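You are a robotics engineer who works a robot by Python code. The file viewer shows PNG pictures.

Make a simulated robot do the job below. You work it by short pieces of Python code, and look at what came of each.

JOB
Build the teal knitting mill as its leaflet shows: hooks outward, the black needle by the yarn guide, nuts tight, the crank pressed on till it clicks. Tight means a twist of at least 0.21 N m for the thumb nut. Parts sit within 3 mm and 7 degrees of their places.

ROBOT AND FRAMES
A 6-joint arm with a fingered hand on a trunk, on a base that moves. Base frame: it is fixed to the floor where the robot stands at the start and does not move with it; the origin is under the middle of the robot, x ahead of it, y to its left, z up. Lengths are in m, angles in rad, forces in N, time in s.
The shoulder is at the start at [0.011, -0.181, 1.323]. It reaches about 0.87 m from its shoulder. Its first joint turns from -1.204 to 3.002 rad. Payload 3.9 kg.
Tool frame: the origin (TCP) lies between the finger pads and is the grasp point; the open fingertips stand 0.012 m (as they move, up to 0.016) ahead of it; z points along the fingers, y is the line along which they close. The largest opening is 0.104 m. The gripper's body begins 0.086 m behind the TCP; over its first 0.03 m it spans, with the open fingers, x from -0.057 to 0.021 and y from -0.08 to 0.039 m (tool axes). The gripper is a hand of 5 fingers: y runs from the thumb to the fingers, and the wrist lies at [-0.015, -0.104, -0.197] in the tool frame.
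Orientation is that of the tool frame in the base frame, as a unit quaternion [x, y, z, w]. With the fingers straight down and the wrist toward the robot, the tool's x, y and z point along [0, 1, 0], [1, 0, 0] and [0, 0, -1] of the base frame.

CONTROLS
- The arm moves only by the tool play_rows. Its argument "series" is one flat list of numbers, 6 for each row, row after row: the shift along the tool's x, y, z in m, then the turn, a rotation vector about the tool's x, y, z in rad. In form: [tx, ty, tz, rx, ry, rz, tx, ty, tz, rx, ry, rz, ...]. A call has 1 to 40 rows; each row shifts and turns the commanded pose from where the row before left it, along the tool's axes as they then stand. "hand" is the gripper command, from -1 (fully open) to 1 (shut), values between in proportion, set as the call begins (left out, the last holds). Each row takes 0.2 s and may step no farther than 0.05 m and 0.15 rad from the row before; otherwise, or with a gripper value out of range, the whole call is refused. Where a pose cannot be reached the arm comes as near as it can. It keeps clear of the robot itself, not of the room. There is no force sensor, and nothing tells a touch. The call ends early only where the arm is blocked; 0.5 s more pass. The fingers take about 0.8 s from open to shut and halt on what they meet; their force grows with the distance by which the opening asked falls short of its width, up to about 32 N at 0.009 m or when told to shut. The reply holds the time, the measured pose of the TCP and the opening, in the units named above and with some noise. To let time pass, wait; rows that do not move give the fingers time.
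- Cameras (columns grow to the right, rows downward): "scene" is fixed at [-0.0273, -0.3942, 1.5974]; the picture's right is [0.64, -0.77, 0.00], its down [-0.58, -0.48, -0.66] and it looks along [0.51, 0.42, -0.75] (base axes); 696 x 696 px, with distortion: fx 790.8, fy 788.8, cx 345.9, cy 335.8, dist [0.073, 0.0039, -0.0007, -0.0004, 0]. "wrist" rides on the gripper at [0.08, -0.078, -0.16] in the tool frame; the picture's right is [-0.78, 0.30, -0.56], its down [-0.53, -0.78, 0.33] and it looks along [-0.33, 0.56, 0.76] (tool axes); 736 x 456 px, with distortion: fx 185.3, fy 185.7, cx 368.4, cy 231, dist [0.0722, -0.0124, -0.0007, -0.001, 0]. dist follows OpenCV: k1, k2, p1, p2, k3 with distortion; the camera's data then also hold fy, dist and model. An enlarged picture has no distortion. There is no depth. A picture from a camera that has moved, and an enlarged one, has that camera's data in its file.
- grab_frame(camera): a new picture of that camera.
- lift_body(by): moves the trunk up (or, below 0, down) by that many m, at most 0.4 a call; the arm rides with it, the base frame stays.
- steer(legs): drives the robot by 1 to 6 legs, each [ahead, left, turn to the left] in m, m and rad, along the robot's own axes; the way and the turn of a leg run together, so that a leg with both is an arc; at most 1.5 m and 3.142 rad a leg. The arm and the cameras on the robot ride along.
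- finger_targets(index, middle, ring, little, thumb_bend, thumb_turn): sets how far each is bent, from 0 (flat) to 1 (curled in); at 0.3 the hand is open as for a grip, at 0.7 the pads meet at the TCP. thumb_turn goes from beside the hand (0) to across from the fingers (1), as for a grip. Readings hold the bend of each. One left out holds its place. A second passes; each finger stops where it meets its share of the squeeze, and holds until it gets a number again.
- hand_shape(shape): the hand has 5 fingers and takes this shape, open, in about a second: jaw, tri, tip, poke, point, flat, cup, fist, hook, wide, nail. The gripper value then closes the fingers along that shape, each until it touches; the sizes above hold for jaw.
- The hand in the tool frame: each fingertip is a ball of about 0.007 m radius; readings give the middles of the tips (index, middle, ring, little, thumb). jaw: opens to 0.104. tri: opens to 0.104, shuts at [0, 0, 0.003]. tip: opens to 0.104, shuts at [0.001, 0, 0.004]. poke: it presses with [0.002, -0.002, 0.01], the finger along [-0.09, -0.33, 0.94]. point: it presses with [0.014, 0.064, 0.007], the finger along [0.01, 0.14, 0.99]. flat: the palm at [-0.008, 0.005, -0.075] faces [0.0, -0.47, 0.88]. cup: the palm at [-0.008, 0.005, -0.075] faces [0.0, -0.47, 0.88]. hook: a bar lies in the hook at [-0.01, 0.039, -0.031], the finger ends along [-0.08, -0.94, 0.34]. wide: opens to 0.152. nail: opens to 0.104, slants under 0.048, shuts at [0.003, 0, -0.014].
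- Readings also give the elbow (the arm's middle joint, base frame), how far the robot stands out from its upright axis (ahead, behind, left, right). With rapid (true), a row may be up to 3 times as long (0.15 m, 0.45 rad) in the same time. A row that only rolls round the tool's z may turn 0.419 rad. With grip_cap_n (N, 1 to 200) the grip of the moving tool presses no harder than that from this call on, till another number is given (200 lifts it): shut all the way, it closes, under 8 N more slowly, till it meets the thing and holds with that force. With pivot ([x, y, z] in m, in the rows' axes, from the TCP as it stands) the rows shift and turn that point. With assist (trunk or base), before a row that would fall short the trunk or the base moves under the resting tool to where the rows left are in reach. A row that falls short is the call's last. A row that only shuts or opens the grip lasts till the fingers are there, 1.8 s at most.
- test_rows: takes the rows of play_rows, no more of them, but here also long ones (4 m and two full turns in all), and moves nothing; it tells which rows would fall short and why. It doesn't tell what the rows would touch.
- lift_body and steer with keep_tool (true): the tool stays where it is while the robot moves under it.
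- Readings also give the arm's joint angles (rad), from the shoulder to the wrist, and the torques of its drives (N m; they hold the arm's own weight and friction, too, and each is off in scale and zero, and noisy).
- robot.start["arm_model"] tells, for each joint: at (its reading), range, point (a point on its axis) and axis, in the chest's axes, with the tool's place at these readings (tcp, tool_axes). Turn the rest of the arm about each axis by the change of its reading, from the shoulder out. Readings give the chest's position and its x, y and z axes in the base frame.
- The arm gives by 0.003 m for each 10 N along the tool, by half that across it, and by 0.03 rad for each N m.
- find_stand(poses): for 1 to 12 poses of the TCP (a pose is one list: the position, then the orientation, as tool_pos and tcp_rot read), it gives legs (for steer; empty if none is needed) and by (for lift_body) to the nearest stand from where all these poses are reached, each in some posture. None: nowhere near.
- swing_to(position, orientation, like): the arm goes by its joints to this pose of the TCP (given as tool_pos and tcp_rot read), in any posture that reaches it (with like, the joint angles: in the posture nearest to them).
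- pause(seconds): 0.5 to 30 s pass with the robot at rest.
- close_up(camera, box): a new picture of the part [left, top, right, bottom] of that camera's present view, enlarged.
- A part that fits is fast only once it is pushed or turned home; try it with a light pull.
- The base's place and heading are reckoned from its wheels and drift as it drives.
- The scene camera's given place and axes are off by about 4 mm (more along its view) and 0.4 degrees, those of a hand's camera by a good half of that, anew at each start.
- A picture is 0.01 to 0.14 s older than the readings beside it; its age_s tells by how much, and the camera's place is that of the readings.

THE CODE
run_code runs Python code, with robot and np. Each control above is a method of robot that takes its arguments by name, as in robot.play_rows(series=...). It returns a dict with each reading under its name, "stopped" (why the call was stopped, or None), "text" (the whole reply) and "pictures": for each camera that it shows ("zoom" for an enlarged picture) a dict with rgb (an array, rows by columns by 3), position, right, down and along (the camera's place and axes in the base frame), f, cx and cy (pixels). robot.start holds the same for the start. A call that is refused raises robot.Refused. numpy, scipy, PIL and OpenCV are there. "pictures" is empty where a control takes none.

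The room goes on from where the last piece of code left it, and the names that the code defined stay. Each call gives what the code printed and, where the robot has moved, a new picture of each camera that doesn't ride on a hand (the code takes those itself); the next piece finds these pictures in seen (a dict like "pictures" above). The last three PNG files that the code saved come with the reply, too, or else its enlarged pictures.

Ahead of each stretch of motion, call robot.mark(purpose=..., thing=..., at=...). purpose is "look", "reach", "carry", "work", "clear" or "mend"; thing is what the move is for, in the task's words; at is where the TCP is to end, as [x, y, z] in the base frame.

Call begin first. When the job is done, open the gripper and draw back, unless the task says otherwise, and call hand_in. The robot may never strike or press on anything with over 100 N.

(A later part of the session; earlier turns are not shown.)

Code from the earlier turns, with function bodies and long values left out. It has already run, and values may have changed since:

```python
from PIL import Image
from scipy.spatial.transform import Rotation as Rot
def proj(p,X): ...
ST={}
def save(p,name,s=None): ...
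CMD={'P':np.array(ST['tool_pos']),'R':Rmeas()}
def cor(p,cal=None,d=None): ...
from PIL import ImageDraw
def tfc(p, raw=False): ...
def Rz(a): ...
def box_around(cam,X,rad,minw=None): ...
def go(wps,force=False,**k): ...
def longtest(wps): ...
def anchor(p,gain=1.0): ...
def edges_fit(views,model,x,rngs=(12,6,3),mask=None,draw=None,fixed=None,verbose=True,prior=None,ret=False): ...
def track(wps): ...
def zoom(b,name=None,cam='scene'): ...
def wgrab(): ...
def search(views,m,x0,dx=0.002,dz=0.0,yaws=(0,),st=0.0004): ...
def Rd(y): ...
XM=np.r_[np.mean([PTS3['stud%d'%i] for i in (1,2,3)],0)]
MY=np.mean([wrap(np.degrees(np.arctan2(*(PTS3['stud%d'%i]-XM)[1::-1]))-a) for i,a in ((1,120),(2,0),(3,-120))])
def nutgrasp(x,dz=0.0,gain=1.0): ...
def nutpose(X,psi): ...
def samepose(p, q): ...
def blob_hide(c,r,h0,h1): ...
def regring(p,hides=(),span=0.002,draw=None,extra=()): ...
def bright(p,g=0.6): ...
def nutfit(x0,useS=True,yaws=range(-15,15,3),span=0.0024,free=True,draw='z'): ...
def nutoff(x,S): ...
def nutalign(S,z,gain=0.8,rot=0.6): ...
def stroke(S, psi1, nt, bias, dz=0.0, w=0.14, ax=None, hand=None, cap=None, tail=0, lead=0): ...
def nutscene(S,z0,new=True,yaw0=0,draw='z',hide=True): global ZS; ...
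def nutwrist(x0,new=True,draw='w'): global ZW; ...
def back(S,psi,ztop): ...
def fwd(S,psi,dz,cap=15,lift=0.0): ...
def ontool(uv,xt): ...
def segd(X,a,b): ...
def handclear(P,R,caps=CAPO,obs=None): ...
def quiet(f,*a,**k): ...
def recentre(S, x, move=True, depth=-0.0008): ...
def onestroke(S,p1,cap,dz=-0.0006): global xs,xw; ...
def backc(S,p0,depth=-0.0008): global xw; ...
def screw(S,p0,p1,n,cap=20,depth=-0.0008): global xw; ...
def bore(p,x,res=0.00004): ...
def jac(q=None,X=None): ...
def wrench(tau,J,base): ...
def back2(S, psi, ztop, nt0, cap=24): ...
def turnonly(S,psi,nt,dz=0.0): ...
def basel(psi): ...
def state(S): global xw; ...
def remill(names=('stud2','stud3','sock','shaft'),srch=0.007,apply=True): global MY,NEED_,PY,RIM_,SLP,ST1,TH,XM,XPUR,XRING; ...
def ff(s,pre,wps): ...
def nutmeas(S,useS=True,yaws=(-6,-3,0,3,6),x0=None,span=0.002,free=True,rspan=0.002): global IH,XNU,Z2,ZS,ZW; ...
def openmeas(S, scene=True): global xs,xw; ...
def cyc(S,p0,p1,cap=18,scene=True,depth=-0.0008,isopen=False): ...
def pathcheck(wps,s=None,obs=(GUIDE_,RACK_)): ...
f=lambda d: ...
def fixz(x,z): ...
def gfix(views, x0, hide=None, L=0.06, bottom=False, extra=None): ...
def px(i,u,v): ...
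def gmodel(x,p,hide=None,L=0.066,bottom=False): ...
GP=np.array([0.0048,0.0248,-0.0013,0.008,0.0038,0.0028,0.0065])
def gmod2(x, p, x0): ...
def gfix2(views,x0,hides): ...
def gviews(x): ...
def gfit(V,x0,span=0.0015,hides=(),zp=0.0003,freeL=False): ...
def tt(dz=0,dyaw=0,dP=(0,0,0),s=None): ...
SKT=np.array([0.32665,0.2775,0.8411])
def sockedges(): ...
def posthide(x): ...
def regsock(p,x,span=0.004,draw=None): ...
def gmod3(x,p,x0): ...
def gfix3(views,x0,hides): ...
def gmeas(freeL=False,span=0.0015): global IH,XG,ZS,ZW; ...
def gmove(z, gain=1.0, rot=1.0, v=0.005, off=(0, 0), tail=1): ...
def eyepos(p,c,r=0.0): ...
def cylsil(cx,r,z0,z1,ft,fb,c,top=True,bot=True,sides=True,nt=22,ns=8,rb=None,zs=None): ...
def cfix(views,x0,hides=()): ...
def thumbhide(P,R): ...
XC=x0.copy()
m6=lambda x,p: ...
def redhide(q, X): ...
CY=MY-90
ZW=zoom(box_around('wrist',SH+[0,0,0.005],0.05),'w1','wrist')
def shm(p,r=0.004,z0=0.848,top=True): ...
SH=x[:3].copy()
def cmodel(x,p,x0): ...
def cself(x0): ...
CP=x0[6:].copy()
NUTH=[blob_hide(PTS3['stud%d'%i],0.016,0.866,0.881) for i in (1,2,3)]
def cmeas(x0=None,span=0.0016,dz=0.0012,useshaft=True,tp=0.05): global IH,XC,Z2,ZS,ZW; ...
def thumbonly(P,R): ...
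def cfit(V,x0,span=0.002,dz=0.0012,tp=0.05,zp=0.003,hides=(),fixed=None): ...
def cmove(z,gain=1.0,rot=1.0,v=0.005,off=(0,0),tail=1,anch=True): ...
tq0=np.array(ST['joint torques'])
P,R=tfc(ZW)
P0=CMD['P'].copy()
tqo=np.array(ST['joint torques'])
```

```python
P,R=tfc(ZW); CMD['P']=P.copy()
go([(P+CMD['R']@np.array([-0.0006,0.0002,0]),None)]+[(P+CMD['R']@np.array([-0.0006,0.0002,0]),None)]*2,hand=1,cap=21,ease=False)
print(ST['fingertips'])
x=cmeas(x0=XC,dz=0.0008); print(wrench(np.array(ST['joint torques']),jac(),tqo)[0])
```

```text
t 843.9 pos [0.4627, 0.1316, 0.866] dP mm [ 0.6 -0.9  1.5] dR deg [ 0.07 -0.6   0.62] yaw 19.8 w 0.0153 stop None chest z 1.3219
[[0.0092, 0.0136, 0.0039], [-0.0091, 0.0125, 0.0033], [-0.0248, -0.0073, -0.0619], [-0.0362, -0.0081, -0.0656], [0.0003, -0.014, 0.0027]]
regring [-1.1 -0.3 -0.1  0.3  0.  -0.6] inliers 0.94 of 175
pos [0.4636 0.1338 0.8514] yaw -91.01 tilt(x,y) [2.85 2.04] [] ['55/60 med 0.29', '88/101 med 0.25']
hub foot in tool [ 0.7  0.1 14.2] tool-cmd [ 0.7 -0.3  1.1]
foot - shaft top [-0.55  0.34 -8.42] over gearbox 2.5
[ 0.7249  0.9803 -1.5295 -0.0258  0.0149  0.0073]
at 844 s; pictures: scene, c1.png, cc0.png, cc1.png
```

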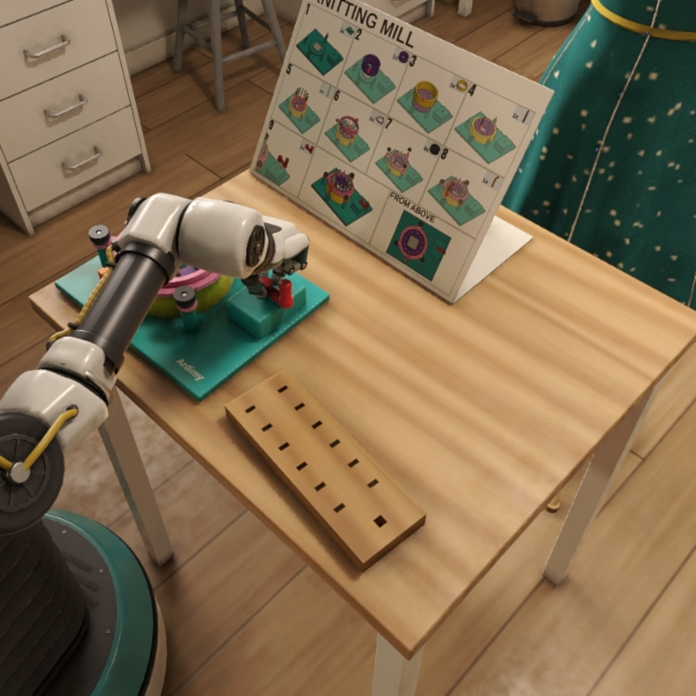

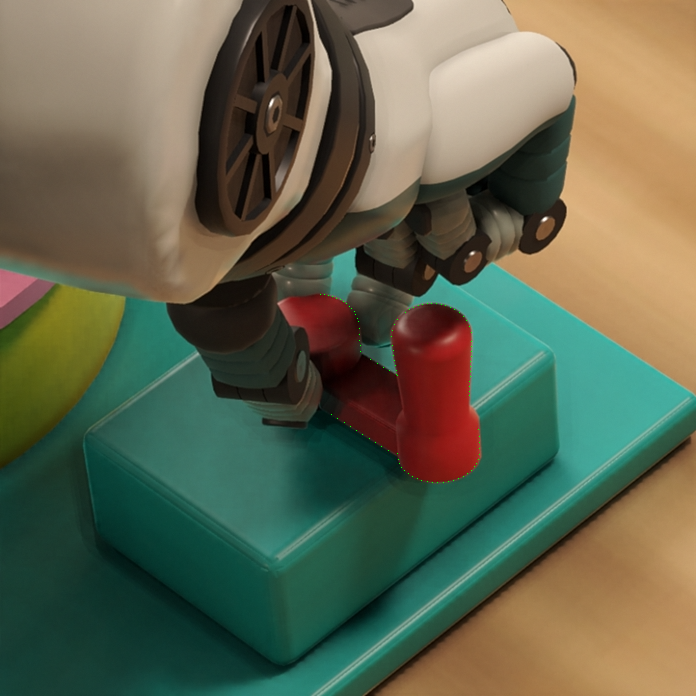

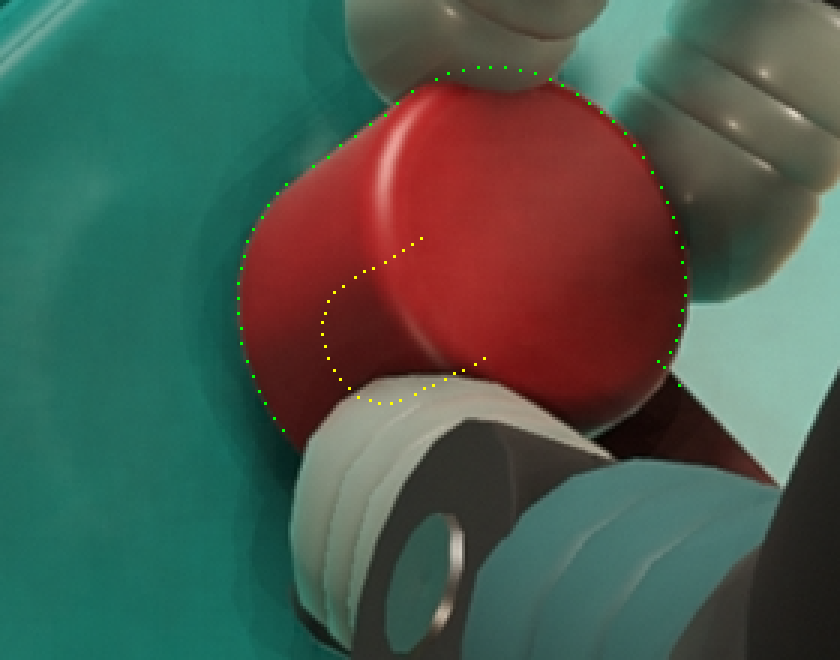

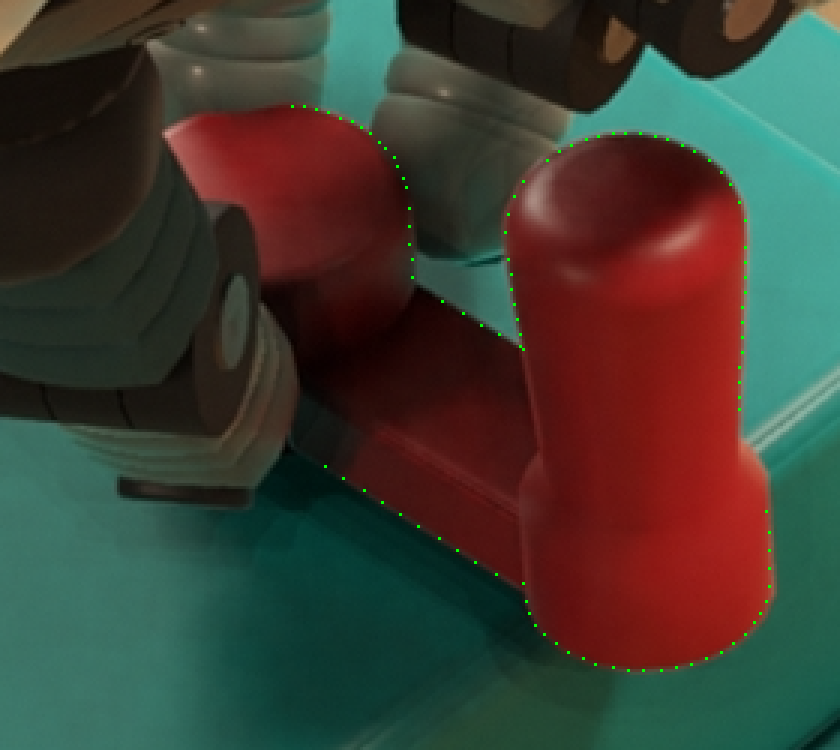

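```python
P,R=tfc(ZW); CMD['P']=P.copy(); PP0=P.copy()
go([(PP0+[0,0,-0.011],None,0.003)],ease=False,tail=1)
print(wrench(np.array(ST['joint torques']),jac(),tqo)[0],ST['fingertips'])
x=cmeas(x0=np.r_[SH[:2],0.8492,0,0,XC[5]],dz=0.0012)
```

```text
t 845.1 pos [0.4635, 0.1307, 0.8614] dP mm [ 0.7 -1.5  6.9] dR deg [ 0.06 -1.01  0.7 ] yaw 19.9 w 0.0149 stop None chest z 1.3208
[  4.1049   4.105  -15.676   -0.0279   0.0256   0.1399] [[0.0105, 0.0147, 0.0032], [-0.0081, 0.0126, 0.0022], [-0.0252, -0.0041, -0.0656], [-0.0366, -0.0053, -0.0713], [0.0003, -0.014, 0.0027]]
regring [-0.2  0.7  0.3  0.5 -0.1 -1. ] inliers 0.96 of 180
pos [0.4642 0.1336 0.8483] yaw -89.03 tilt(x,y) [ 0.21 -0.1 ] [] ['53/59 med 0.27', '94/99 med 0.17']
hub foot in tool [ 0.9  0.6 12.6] tool-cmd [ 0.2 -0.5  6.2]
foot - shaft top [  0.06   0.13 -11.5 ] over gearbox -0.6
at 845 s; pictures: scene, c1.png, cc0.png, cc1.png
```

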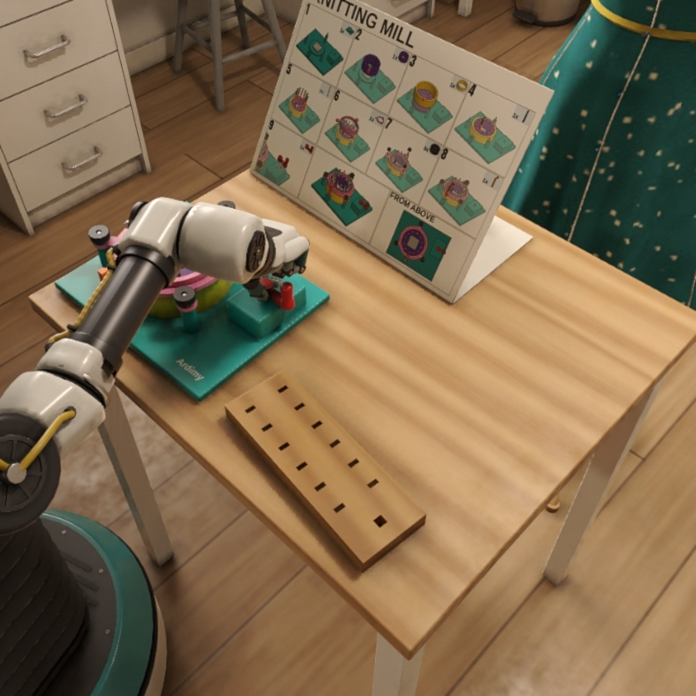

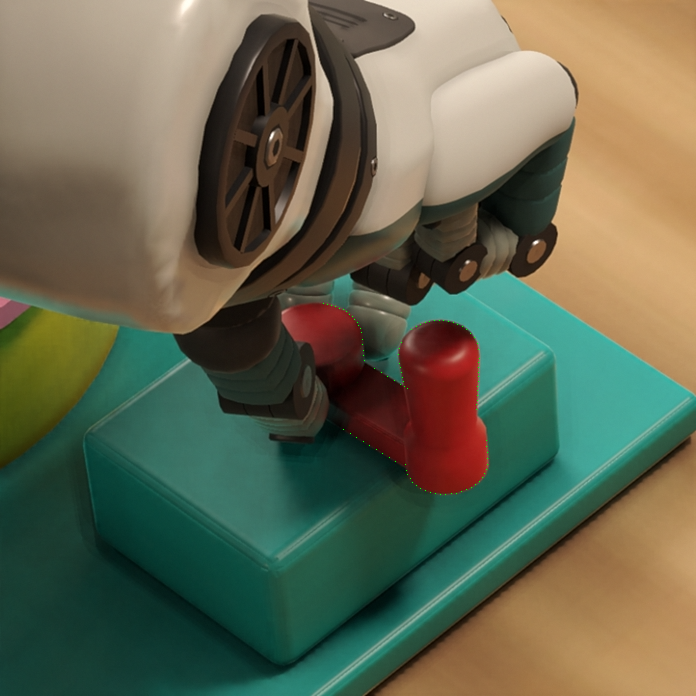

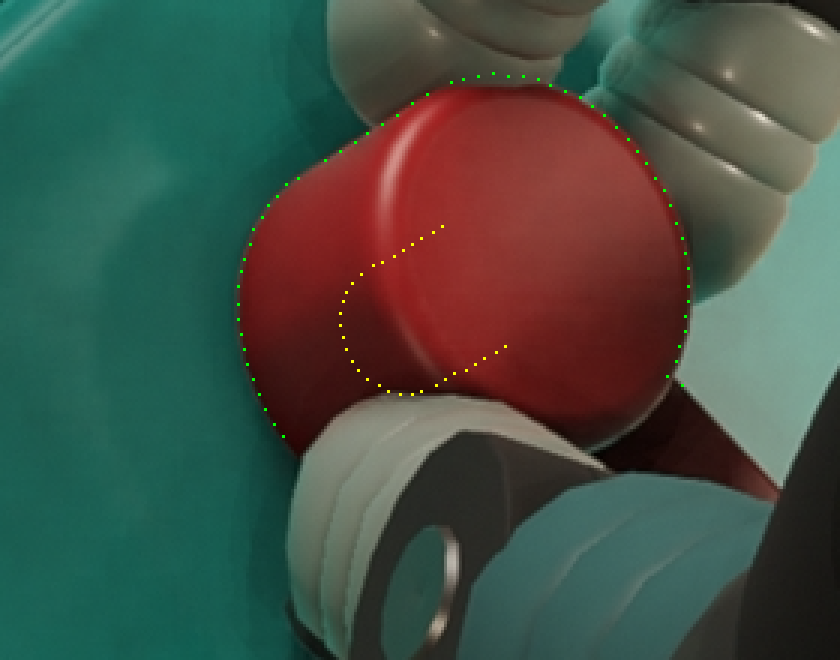

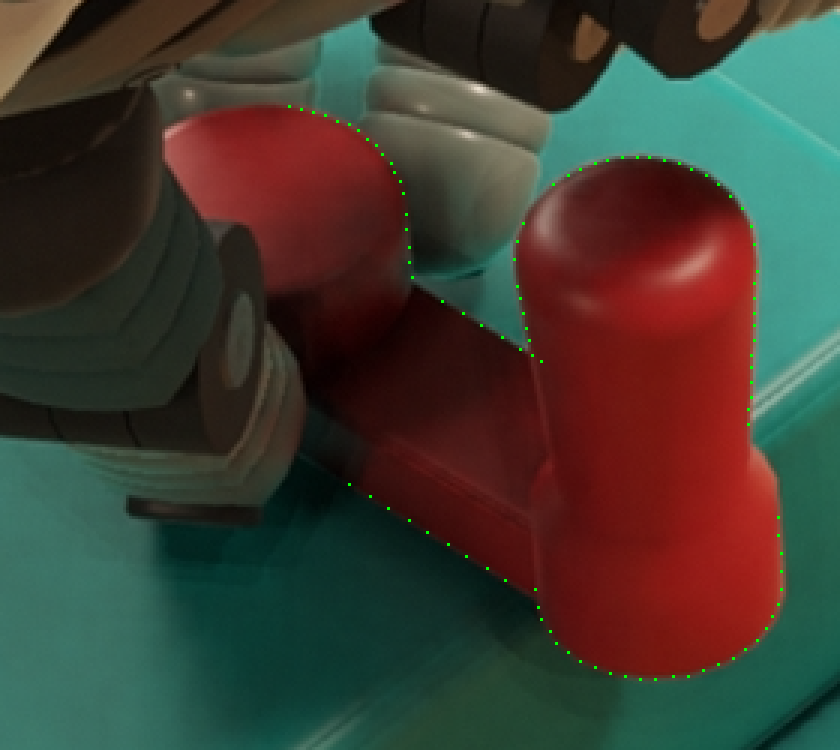

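```python
go([(PP0+[-0.0004,-0.0004,-0.015],None,0.002)],ease=False,tail=1)
print('press',wrench(np.array(ST['joint torques']),jac(),tqo)[0].round(2),ST['fingertips'])
x=cmeas(x0=XC,dz=0.0008); XC1=XC.copy()
P,R=tfc(ZW); zt=P[2]
go([(np.r_[PP0[:2],zt+0.0045],None,0.004)],ease=False,tail=1)
print('pull',wrench(np.array(ST['joint torques']),jac(),tqo)[0].round(2),ST['fingertips'])
x=cmeas(x0=XC1+[0,0,0.001,0,0,0],dz=0.003)
```

```text
t 845.9 pos [0.4633, 0.1306, 0.8612] dP mm [ 0.9 -1.2 10.7] dR deg [ 0.12 -1.33  0.69] yaw 19.9 w 0.0147 stop None chest z 1.3221
press [  4.54   3.88 -21.02  -0.01   0.04   0.14] [[0.0085, 0.0143, 0.0027], [-0.0081, 0.0126, 0.0022], [-0.0252, -0.0041, -0.0656], [-0.0366, -0.0053, -0.0713], [0.0003, -0.014, 0.0027]]
regring [-0.2  0.6  0.3  0.4 -0.1 -0.9] inliers 0.95 of 184
pos [0.4642 0.1336 0.8483] yaw -89.05 tilt(x,y) [ 0.22 -0.08] [] ['51/60 med 0.27', '98/100 med 0.20']
hub foot in tool [ 0.9  0.9 12.5] tool-cmd [ 0.4 -0.2 10. ]
foot - shaft top [  0.1    0.15 -11.56] over gearbox -0.7
t 847.0 pos [0.4617, 0.1296, 0.8635] dP mm [-1.1 -2.6 -1.5] dR deg [-0.02 -0.53  0.52] yaw 19.8 w 0.014 stop None chest z 1.3223
pull [-2.24  2.28  3.11 -0.01  0.    0.  ] [[0.0085, 0.0143, 0.0027], [-0.0082, 0.0128, 0.0039], [-0.0256, -0.0045, -0.065], [-0.0366, -0.0053, -0.0713], [0.0003, -0.014, 0.0027]]
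regring [-1.  -0.4  0.6  0.4 -0.2 -0.2] inliers 0.94 of 171
pos [0.4641 0.1336 0.8483] yaw -88.84 tilt(x,y) [ 0.12 -0.09] [] ['54/59 med 0.29', '97/102 med 0.24']
hub foot in tool [ 0.8  1.1 13.5] tool-cmd [-0.2 -0.6 -3.4]
foot - shaft top [  0.     0.19 -11.53] over gearbox -0.6
at 847 s; pictures: scene, c1.png, cc0.png, cc1.png
```

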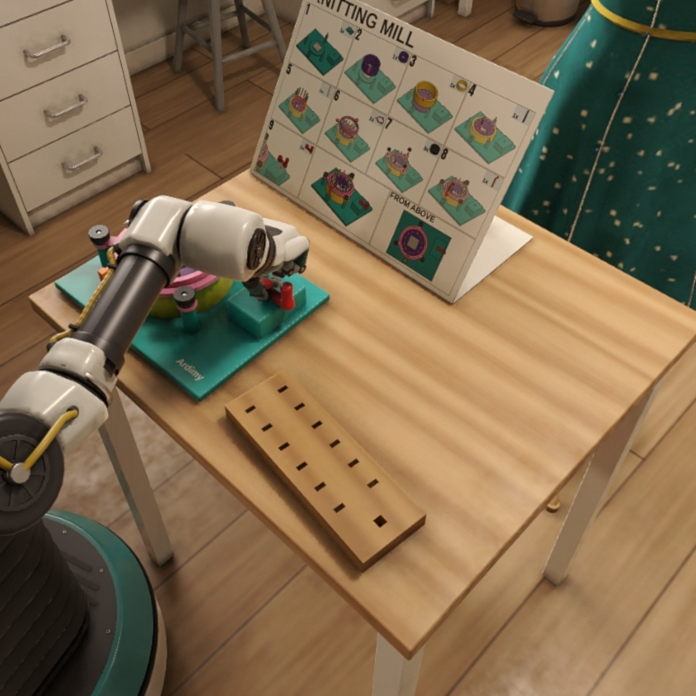

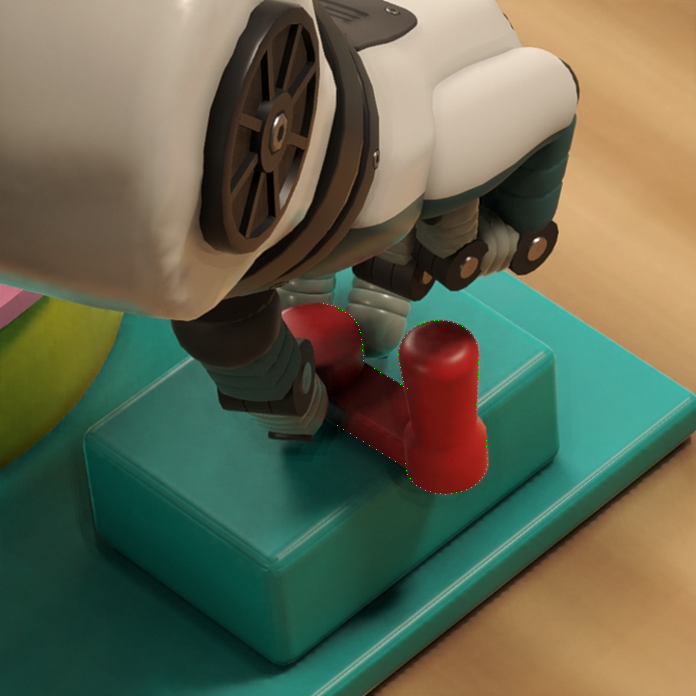

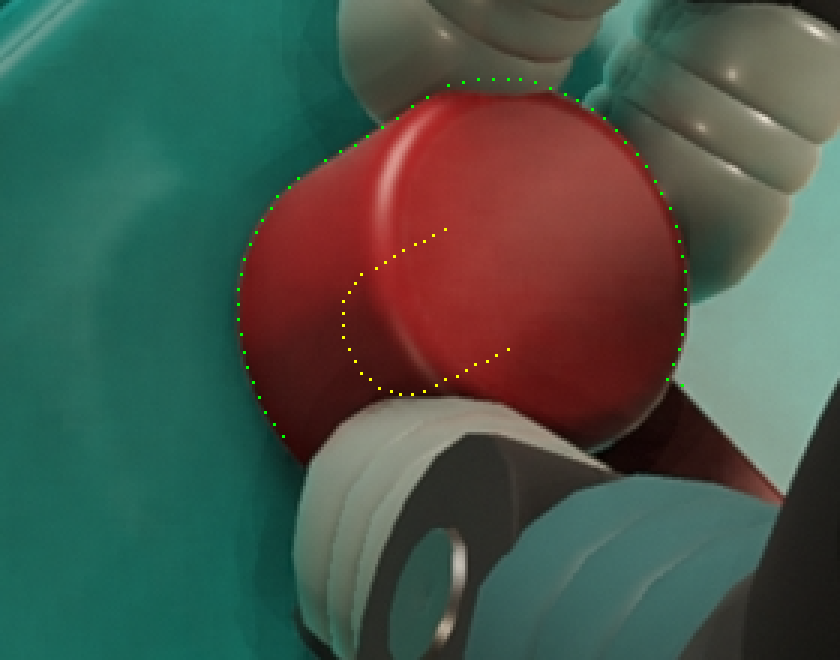

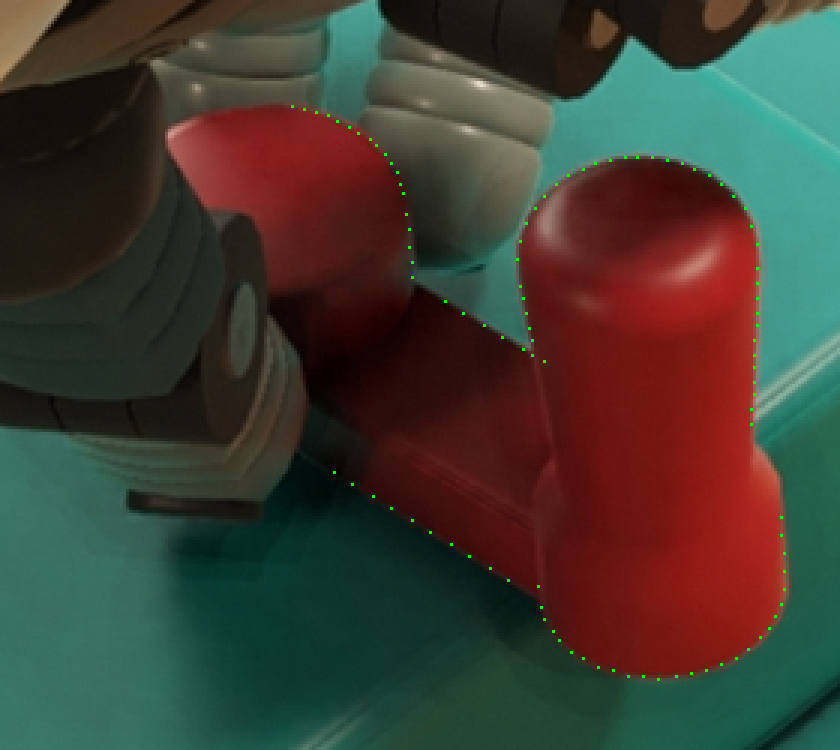

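```python
P0=CMD['P'].copy(); R0=CMD['R'].copy()
END=np.array([0.43,0.15,1.04])
out=[(P0+[0,0,-0.002],R0),(P0+[0,0,-0.002],R0),(P0+[0,0,0.0],R0),(P0+[0,0,0.012],R0),(P0+[-0.002,0.002,0.045],R0,0.02)]
out2=[(END,Rd(35),0.04)]
print(longtest([(w_[0],w_[1]) for w_ in out+out2]),track(out+out2))
robot.mark(purpose='clear',thing='crank',at=[float(v) for v in END])
go(out,hand=0.44,ease=False)
go(out2,hand=-1,cap=200,tail=1)
a=wgrab(); save(a,'w1',2)
ZS=zoom(box_around('scene',XM*[1,1,0]+[0,-0.04,0.85],0.165),'s1')
```

```text
every row is in reach ('ok', array([-0.14,  1.22,  2.28,  1.03, -1.06,  0.3 ]), np.float64(0.16))
t 848.6 pos [0.4607, 0.1308, 0.9123] dP mm [-0.1 -3.4  2.3] dR deg [-0.09 -0.62  0.61] yaw 19.8 w 0.0313 stop None chest z 1.3214
t 850.5 pos [0.4269, 0.1469, 1.0355] dP mm [-3.1 -3.1 -4.5] dR deg [ 0.4  -0.72 -0.17] yaw 34.8 w 0.1038 stop None chest z 1.3222
cam-tool [0.4284 0.1481 1.0331] minus cmd mm [-1.6 -1.9 -6.9] deg [ 0.23 -0.77 -0.27]
at 851 s; pictures: scene, w1.png, s1.png
```

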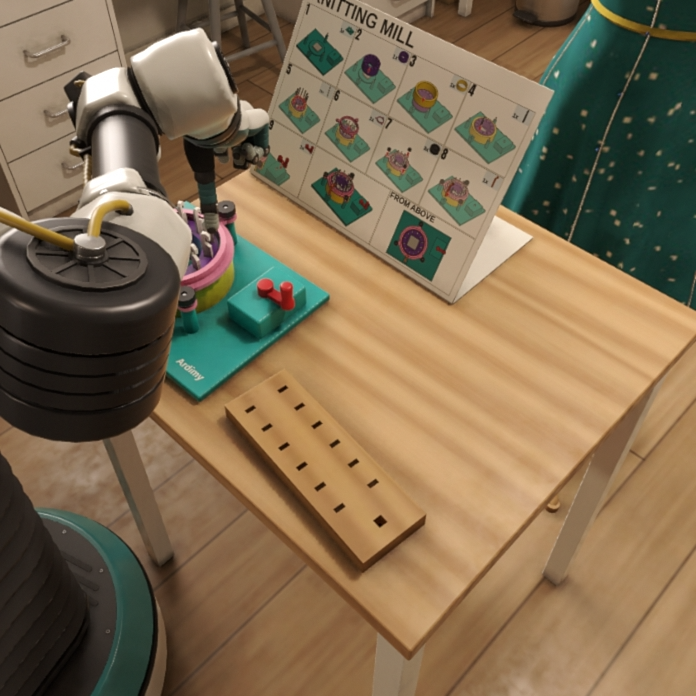

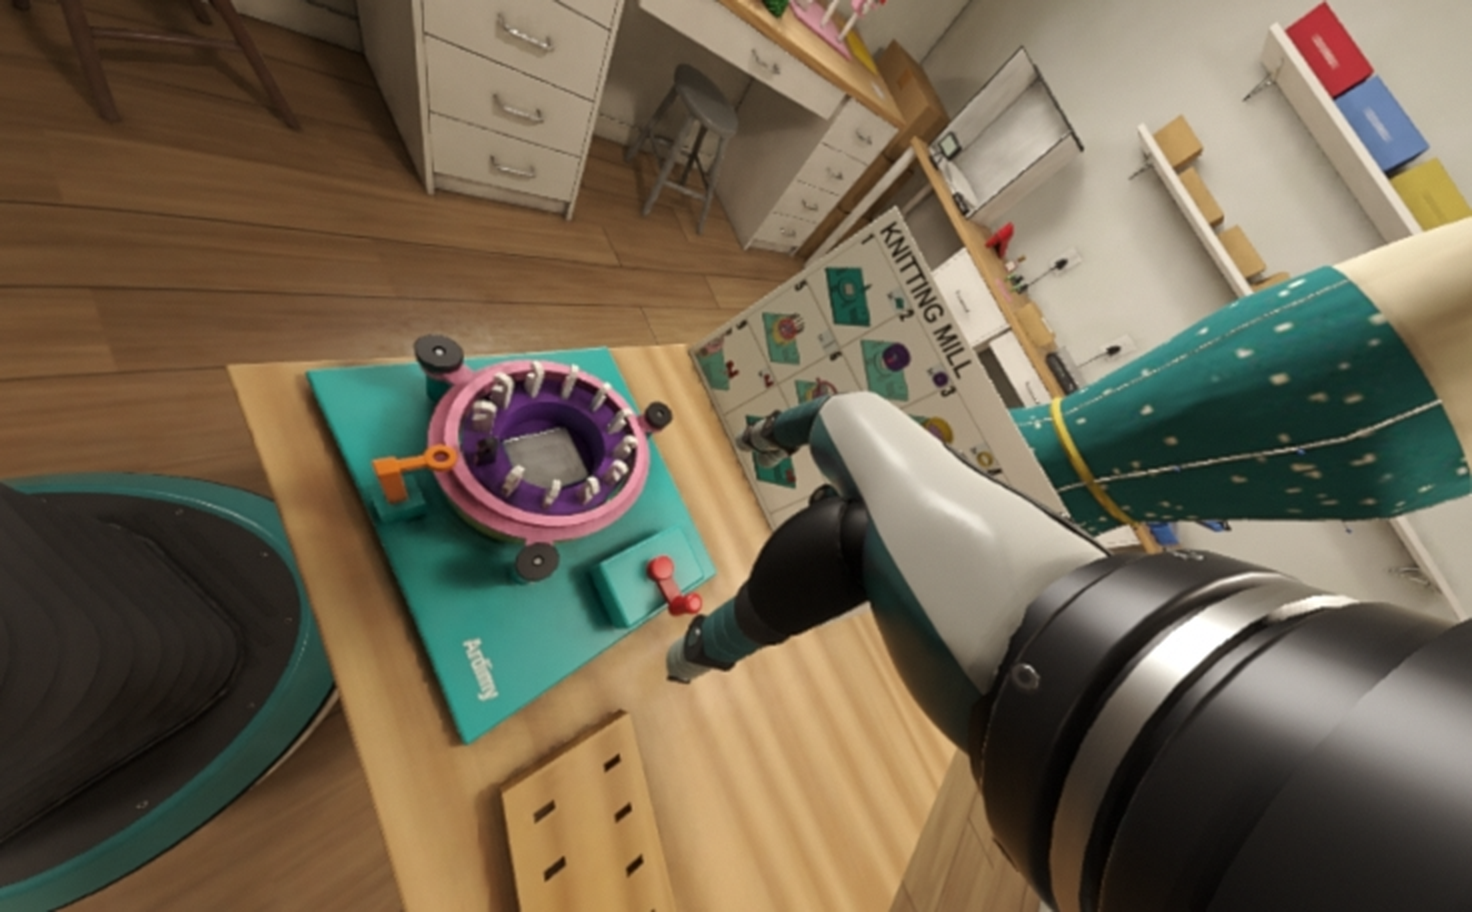

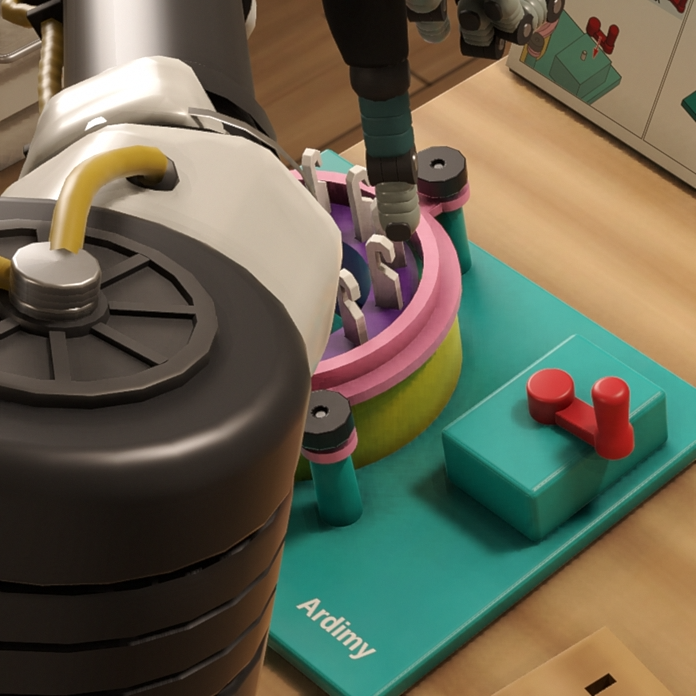

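```python
anchor(a)
Z2=zoom(box_around('wrist',XM*[1,1,0]+[-0.015,0,0.87],0.125),'m1','wrist'); regring(Z2,NUTH,span=0.004)
ZW=zoom(box_around('wrist',SKT+[0.01,0,0.035],0.02),None,'wrist'); ZW['d']=Z2['d'].copy()
x0=np.r_[SKT+[0,0,0.060],0,0,np.radians(MY)]
X,T=sockedges(); uvs=proj(cor(ZW),X)
m=gfix([ZW],np.r_[x0,GP],None,0.055); m6=lambda x,p:m(np.r_[x[:6],GP],p)
x1=search([ZW],m6,x0,0.005,0,(-4,0,4),st=0.0005)
def pr(x):
    R=Rot.from_rotvec(x[3:6]).as_matrix(); b=x[:3]-R[:,2]*0.072; return np.r_[(x[2]-0.9011)/0.0005,(b[:2]-SKT[:2])/0.001]
xg=edges_fit([ZW],m6,x1,rngs=(8,5,3,2),draw='g',prior=pr); print('guide top - socket',((xg[:3]-SKT)*1e3).round(1))
I=Image.open('g0.png'); d=ImageDraw.Draw(I)
for u,v in uvs: d.point([u,v],fill=(255,0,0))
I.resize((1472,912),Image.NEAREST).save('g0.png')
Zc=zoom(box_around('scene',SH+[0,-0.015,0.005],0.03),None); x0=np.r_[XC[:6],CP]; m=cfix([Zc],x0); m6=lambda x,p:m(np.r_[x[:6],CP],p)
xc=edges_fit([Zc],m6,XC[:6],rngs=(4,3,2),draw='c',prior=lambda x:np.r_[(x[:2]-SH[:2])/0.0003,x[3:5]/0.02]); print('crank',((xc[:3]-SH)*1e3).round(2),np.degrees(xc[5])-CY)
Image.open('m1.png').resize((1472,912),Image.BICUBIC).save('m2.png')
```

```text
regring [-0.9 -0.   1.1  0.6  0.   0. ] inliers 0.85 of 337
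pos [0.3264 0.2755 0.9016] yaw -0.64 tilt(x,y) [ 0.41 -1.09] [] ['102/131 med 0.29']
guide top - socket [-0.2 -2.  60.5]
pos [0.464  0.1334 0.8486] yaw -89.00 tilt(x,y) [ 0.24 -0.05] [] ['148/150 med 0.25']
crank [ -0.17  -0.04 -11.19] 3.1451756039237324
at 851 s; pictures: g0.png, c0.png, m2.png
```

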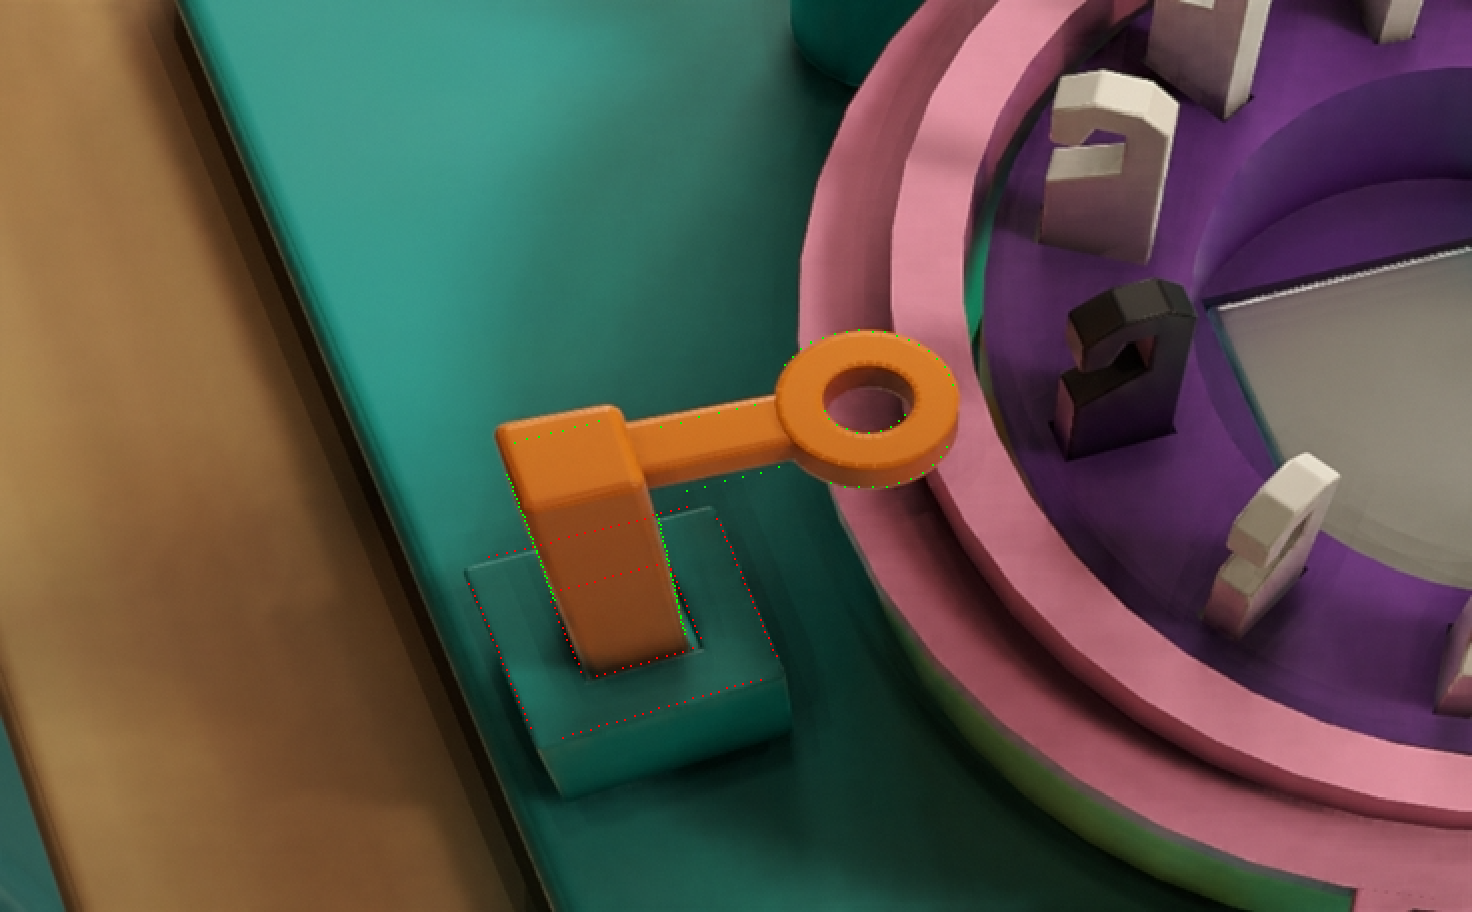

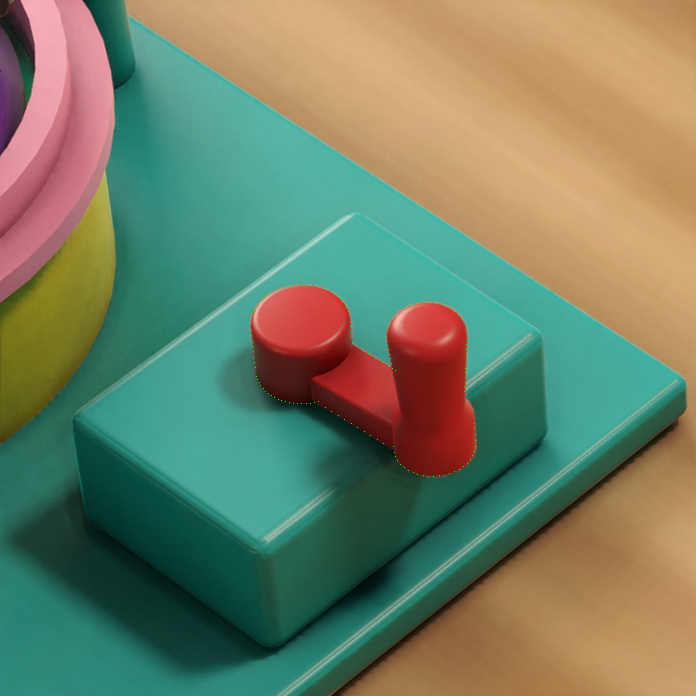

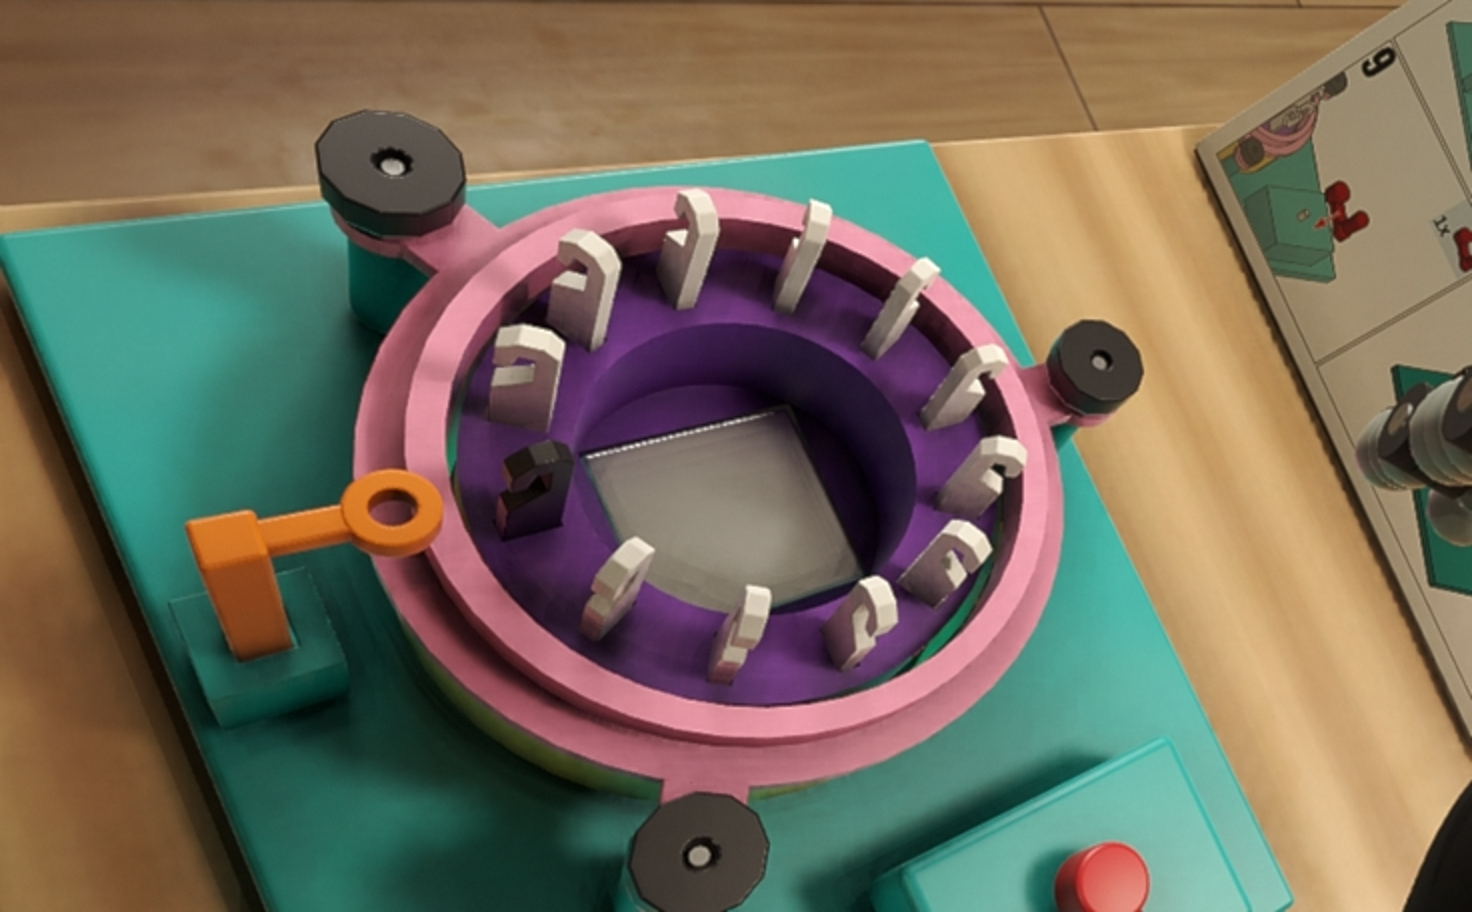

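Request:
hand_in()

```text
Handed in.
```

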